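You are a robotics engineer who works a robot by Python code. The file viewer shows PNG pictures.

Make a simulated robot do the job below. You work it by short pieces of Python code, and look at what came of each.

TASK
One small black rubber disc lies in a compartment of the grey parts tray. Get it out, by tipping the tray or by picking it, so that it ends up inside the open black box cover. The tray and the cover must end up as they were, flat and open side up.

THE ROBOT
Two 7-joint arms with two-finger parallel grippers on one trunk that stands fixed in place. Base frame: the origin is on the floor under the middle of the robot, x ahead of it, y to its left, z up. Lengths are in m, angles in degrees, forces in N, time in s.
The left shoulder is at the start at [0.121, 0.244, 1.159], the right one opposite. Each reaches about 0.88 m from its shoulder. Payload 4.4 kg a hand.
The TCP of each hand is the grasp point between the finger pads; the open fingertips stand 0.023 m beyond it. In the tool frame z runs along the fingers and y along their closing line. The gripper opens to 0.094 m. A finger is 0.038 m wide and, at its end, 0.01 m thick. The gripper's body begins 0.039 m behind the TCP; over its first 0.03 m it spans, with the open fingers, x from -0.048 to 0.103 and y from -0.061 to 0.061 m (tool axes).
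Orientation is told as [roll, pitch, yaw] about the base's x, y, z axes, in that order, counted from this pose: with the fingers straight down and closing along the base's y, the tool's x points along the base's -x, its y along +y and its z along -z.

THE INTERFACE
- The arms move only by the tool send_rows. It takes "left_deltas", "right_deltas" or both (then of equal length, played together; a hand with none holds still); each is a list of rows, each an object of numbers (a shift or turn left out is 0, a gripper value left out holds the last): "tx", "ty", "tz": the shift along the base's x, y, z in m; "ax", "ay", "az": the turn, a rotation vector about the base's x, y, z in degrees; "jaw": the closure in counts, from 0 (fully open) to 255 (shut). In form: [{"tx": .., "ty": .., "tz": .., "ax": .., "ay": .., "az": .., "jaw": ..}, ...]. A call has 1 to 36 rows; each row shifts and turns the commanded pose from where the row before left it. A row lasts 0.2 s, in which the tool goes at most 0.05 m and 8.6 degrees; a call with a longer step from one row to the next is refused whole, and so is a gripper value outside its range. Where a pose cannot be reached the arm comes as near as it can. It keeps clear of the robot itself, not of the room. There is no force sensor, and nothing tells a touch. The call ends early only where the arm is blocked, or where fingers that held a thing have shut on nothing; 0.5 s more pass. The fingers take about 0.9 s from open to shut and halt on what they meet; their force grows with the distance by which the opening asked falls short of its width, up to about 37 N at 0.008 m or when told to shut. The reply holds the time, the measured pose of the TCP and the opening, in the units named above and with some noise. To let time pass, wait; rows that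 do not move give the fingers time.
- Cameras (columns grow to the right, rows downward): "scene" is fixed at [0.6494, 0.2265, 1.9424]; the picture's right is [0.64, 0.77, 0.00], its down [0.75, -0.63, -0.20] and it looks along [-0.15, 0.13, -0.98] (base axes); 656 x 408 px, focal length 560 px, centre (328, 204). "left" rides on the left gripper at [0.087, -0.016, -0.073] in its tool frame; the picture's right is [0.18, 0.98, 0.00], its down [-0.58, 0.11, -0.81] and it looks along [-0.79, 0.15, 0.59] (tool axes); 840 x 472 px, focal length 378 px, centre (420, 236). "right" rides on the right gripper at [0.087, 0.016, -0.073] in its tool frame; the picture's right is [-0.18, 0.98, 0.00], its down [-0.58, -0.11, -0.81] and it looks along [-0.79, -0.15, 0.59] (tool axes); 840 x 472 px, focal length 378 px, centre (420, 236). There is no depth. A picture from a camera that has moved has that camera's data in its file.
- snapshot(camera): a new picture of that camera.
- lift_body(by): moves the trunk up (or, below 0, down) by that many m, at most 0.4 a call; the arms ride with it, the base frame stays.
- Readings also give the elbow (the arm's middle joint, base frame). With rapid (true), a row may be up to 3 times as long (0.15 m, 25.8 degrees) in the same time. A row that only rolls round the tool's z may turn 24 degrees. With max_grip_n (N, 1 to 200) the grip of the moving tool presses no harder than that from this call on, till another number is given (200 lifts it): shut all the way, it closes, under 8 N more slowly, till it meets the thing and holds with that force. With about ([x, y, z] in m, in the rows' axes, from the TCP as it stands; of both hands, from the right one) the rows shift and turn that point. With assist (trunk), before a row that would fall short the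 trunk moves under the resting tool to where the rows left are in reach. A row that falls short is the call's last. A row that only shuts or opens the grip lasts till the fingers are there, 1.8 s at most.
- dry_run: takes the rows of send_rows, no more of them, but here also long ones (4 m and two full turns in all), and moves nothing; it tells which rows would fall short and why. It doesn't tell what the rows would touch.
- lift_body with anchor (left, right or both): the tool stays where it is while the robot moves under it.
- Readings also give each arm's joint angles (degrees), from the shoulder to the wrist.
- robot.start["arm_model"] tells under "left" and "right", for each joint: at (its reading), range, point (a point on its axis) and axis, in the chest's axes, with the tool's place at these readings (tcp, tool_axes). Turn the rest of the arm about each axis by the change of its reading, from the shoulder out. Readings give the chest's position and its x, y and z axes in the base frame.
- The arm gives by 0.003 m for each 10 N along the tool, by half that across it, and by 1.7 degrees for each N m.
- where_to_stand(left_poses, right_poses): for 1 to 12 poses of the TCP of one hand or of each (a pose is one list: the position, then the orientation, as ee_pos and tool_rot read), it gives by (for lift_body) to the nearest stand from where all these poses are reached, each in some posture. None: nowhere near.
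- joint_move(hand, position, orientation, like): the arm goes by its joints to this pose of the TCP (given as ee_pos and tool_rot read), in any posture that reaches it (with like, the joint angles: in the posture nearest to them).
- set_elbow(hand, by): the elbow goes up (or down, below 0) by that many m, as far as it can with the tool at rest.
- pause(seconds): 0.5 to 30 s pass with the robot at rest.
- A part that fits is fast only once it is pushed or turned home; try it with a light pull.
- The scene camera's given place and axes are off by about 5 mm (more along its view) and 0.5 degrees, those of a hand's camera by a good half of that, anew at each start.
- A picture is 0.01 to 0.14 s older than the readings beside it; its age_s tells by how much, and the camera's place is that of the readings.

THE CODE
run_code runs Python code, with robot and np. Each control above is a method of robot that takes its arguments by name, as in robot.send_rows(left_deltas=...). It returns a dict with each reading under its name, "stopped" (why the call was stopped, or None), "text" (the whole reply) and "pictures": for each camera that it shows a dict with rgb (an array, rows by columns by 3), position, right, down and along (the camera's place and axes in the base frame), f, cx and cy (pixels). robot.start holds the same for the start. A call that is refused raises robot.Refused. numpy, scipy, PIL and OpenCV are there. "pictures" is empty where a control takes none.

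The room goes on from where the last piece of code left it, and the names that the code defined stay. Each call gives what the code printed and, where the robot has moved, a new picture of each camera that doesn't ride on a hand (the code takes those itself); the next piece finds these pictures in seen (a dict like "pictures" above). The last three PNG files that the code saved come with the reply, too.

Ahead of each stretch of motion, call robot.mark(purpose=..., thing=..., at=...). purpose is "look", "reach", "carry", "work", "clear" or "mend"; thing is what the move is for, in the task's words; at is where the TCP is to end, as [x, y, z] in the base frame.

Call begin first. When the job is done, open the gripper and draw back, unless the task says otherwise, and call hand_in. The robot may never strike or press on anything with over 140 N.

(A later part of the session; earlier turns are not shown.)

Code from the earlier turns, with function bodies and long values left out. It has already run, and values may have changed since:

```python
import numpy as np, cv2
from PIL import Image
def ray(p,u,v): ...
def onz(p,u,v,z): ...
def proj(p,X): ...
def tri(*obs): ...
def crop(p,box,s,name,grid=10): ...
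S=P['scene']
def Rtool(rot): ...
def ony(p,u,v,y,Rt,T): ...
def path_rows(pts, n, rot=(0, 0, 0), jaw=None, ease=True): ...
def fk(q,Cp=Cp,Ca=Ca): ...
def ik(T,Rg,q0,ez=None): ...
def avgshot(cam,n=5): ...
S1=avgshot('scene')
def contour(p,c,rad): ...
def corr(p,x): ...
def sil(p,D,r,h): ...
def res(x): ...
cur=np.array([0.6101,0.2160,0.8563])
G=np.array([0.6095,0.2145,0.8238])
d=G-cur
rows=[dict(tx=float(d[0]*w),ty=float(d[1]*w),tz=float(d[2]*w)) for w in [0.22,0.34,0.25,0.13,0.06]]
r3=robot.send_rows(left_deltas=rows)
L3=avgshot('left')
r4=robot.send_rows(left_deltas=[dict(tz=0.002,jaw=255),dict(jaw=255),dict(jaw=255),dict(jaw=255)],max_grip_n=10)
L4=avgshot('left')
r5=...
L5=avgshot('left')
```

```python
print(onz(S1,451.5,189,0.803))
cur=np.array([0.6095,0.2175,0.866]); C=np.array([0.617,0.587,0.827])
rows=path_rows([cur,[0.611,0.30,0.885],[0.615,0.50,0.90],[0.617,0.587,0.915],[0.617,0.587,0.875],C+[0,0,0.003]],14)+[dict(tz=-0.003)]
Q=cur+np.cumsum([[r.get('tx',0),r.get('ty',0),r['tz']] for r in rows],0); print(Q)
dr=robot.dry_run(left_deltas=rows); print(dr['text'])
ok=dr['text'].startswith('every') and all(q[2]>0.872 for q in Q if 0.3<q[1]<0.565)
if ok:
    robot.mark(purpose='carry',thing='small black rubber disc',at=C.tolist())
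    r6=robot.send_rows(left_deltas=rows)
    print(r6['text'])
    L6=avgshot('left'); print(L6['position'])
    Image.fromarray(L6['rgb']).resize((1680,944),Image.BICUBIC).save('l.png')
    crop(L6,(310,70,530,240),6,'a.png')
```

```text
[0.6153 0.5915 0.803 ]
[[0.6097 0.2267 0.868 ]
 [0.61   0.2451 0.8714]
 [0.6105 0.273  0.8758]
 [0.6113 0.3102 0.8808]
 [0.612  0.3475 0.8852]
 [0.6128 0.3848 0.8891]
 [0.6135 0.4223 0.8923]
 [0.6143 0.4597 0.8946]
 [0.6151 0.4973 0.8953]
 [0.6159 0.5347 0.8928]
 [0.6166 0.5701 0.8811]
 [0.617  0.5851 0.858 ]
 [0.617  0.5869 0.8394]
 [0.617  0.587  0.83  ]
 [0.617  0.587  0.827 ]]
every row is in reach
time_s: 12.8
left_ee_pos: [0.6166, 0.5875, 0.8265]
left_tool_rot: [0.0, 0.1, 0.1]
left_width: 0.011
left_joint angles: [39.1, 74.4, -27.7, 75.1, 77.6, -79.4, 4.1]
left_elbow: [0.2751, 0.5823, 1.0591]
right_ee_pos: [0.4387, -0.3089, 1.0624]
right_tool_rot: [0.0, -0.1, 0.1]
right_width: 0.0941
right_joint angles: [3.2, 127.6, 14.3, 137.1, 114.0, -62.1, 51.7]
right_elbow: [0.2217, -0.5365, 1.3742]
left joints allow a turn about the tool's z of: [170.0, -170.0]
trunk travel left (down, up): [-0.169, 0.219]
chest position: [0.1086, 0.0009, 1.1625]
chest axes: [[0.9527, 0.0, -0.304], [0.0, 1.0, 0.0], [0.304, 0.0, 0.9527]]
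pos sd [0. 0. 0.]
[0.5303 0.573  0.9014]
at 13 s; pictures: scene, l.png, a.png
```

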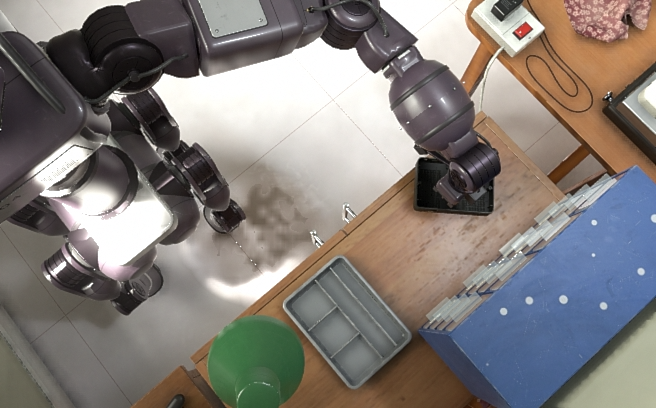

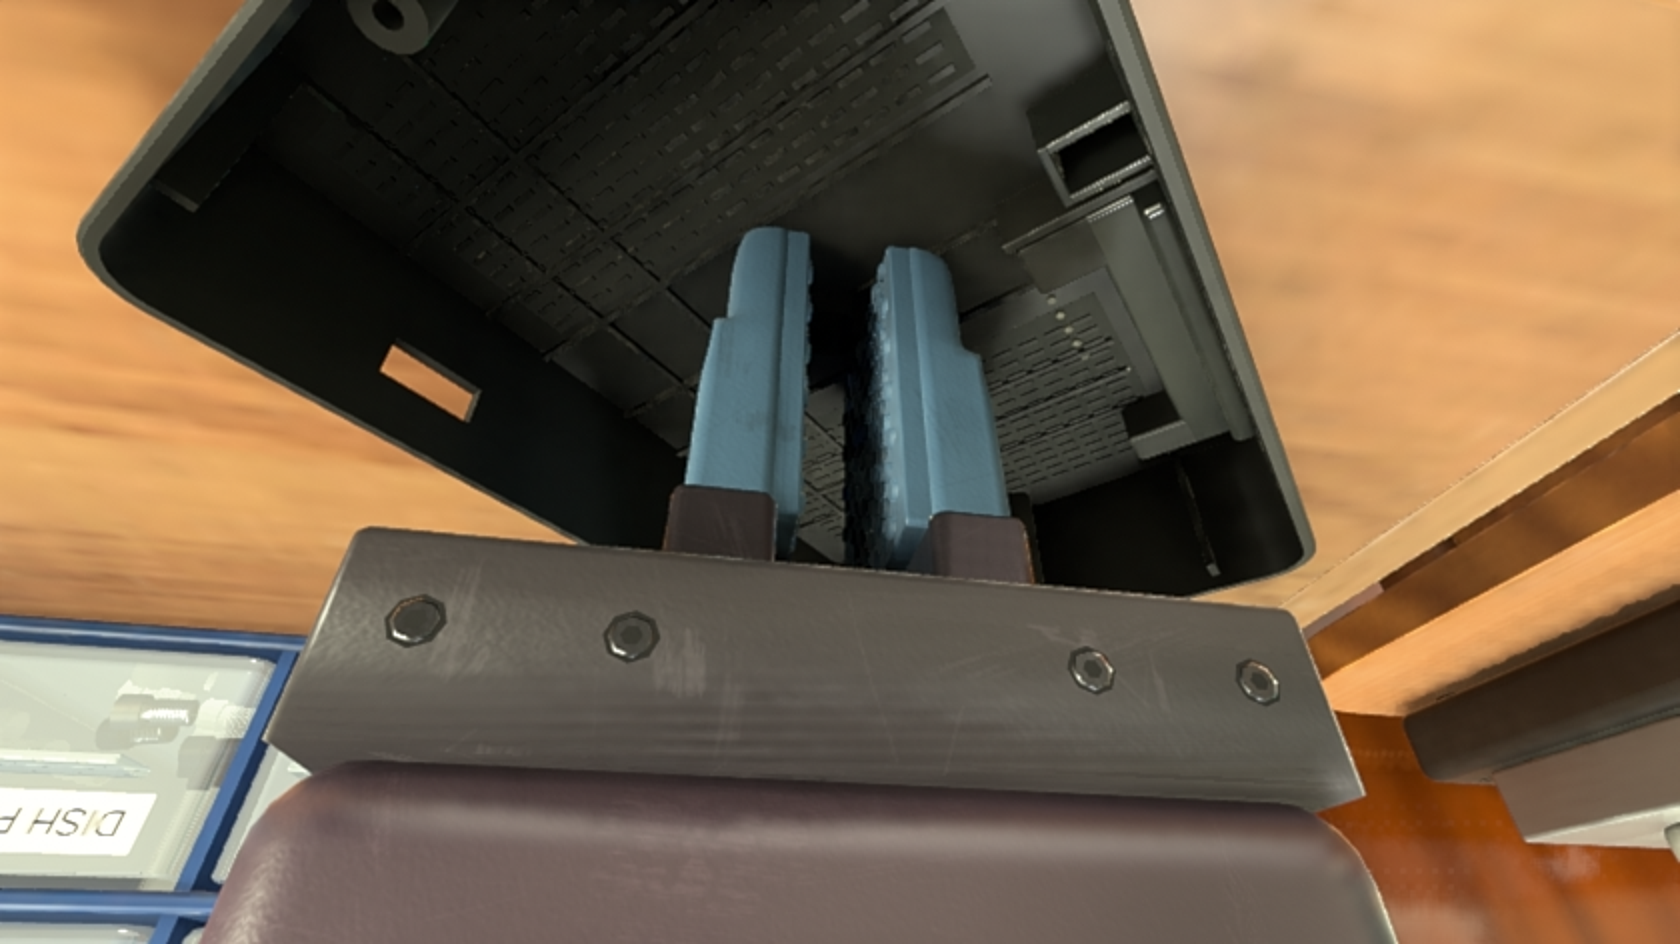

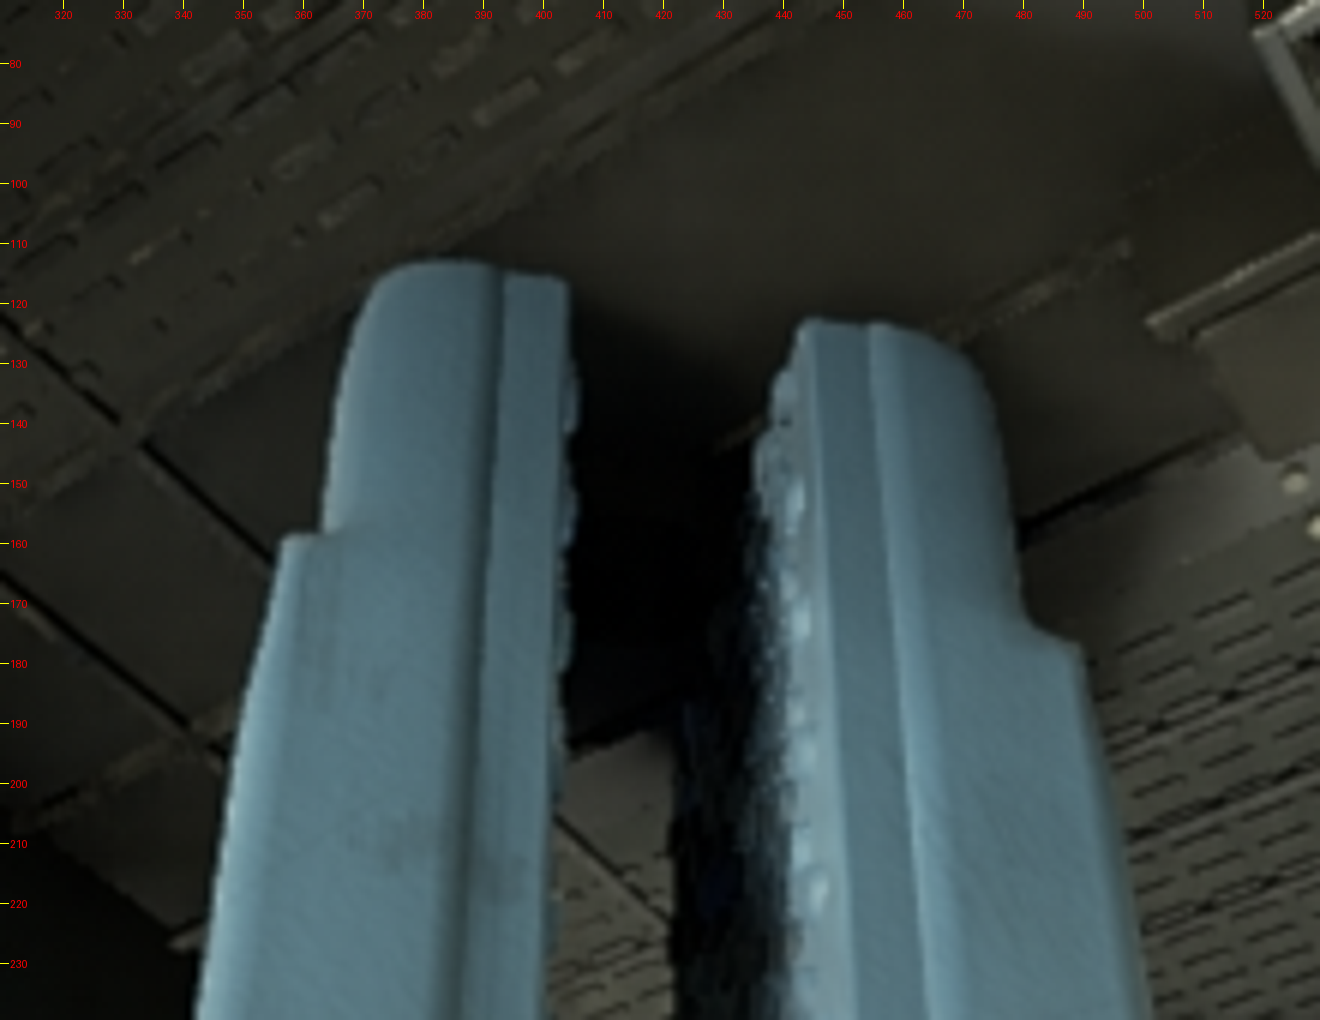

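```python
E=np.array([0.555,0.575,0.96])
robot.mark(purpose='clear',thing='small black rubber disc',at=E.tolist())
up=path_rows([C,C+[0,0,0.07],C+[-0.01,0,0.11],E],7)
for i,j in zip([3,4,5,6],[130,70,0,0]): up[i]['jaw']=j
rows=[dict(jaw=185)]+up
print(C+np.cumsum([[r['tx'],r['ty'],r['tz']] for r in up],0))
print(robot.dry_run(left_deltas=rows)['text'])
r7=robot.send_rows(left_deltas=rows)
print(r7['text'])
L7=avgshot('left'); S7=avgshot('scene')
Image.fromarray(L7['rgb']).resize((1680,944),Image.BICUBIC).save('l.png')
crop(S7,(400,140,510,230),10,'b.png')
Image.fromarray(np.hstack([S['rgb'][130:,190:520],S7['rgb'][130:,190:520]])).resize((1650,695),Image.BICUBIC).save('c.png')
```

```text
[[0.6169 0.587  0.8369]
 [0.6162 0.587  0.8567]
 [0.6127 0.5866 0.8862]
 [0.5994 0.5844 0.9232]
 [0.58   0.5806 0.9452]
 [0.5637 0.577  0.9558]
 [0.555  0.575  0.96  ]]
every row is in reach
time_s: 15.3
left_ee_pos: [0.5556, 0.5751, 0.9588]
left_tool_rot: [0.0, 0.0, 0.1]
left_width: 0.0938
left_joint angles: [26.1, 95.1, -16.7, 95.0, 93.5, -80.1, 11.4]
left_elbow: [0.2137, 0.6114, 1.1775]
right_ee_pos: [0.4389, -0.3088, 1.0621]
right_tool_rot: [0.0, -0.1, 0.1]
right_width: 0.0941
right_joint angles: [3.2, 127.7, 14.4, 137.1, 114.0, -62.1, 51.7]
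right_elbow: [0.2217, -0.5365, 1.3742]
left joints allow a turn about the tool's z of: [180.0, -160.0]
trunk travel left (down, up): [-0.169, 0.219]
chest position: [0.1089, 0.0009, 1.1623]
chest axes: [[0.9525, 0.0, -0.3046], [0.0, 1.0, 0.0], [0.3046, 0.0, 0.9525]]
pos sd [0. 0. 0.]
pos sd [0. 0. 0.]
at 15 s; pictures: scene, l.png, b.png, c.png
```

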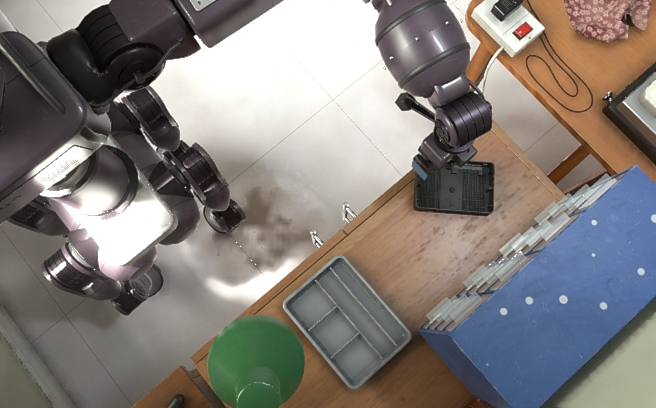

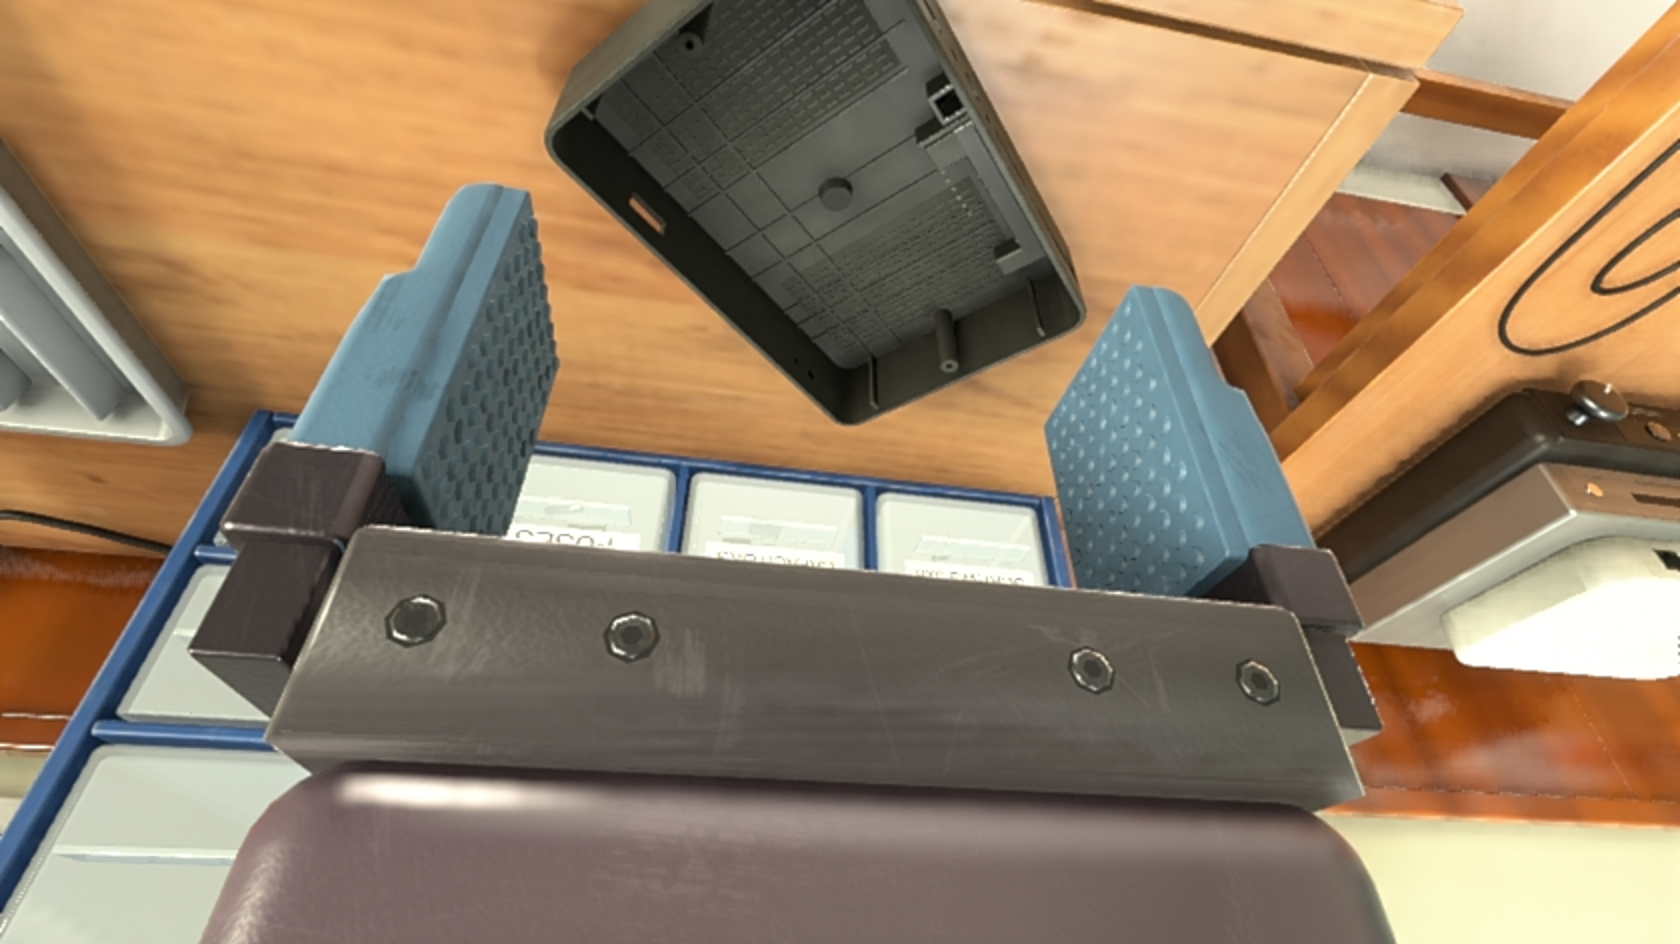

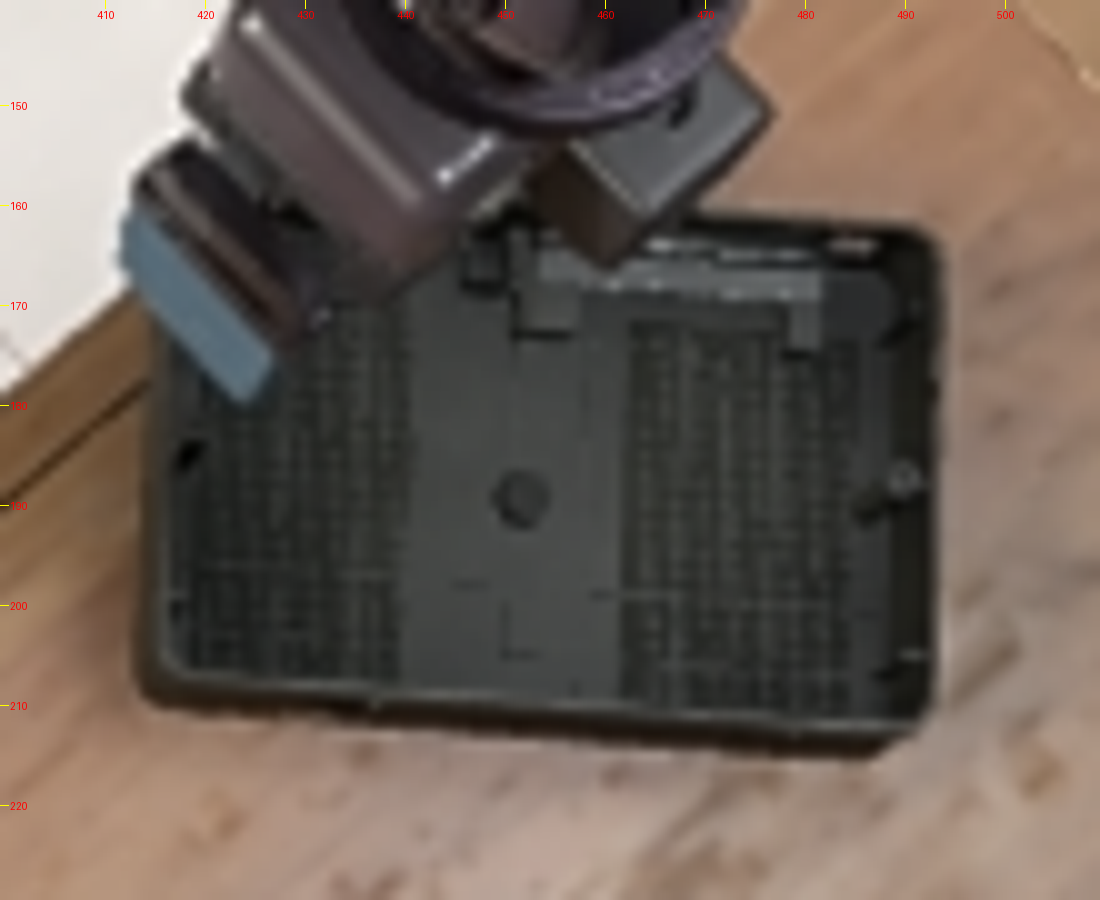

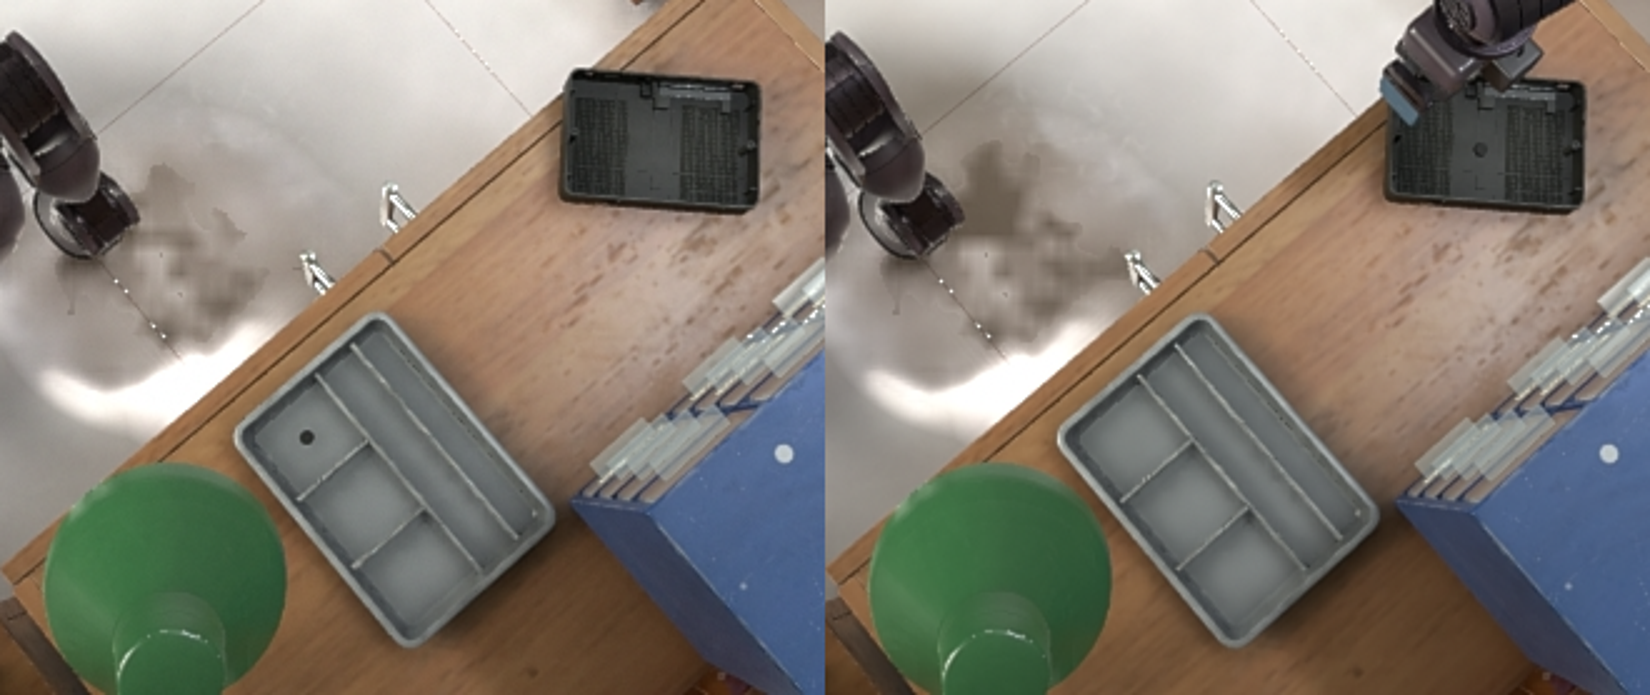

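Request:
hand_in()

```text
Handed in.
```

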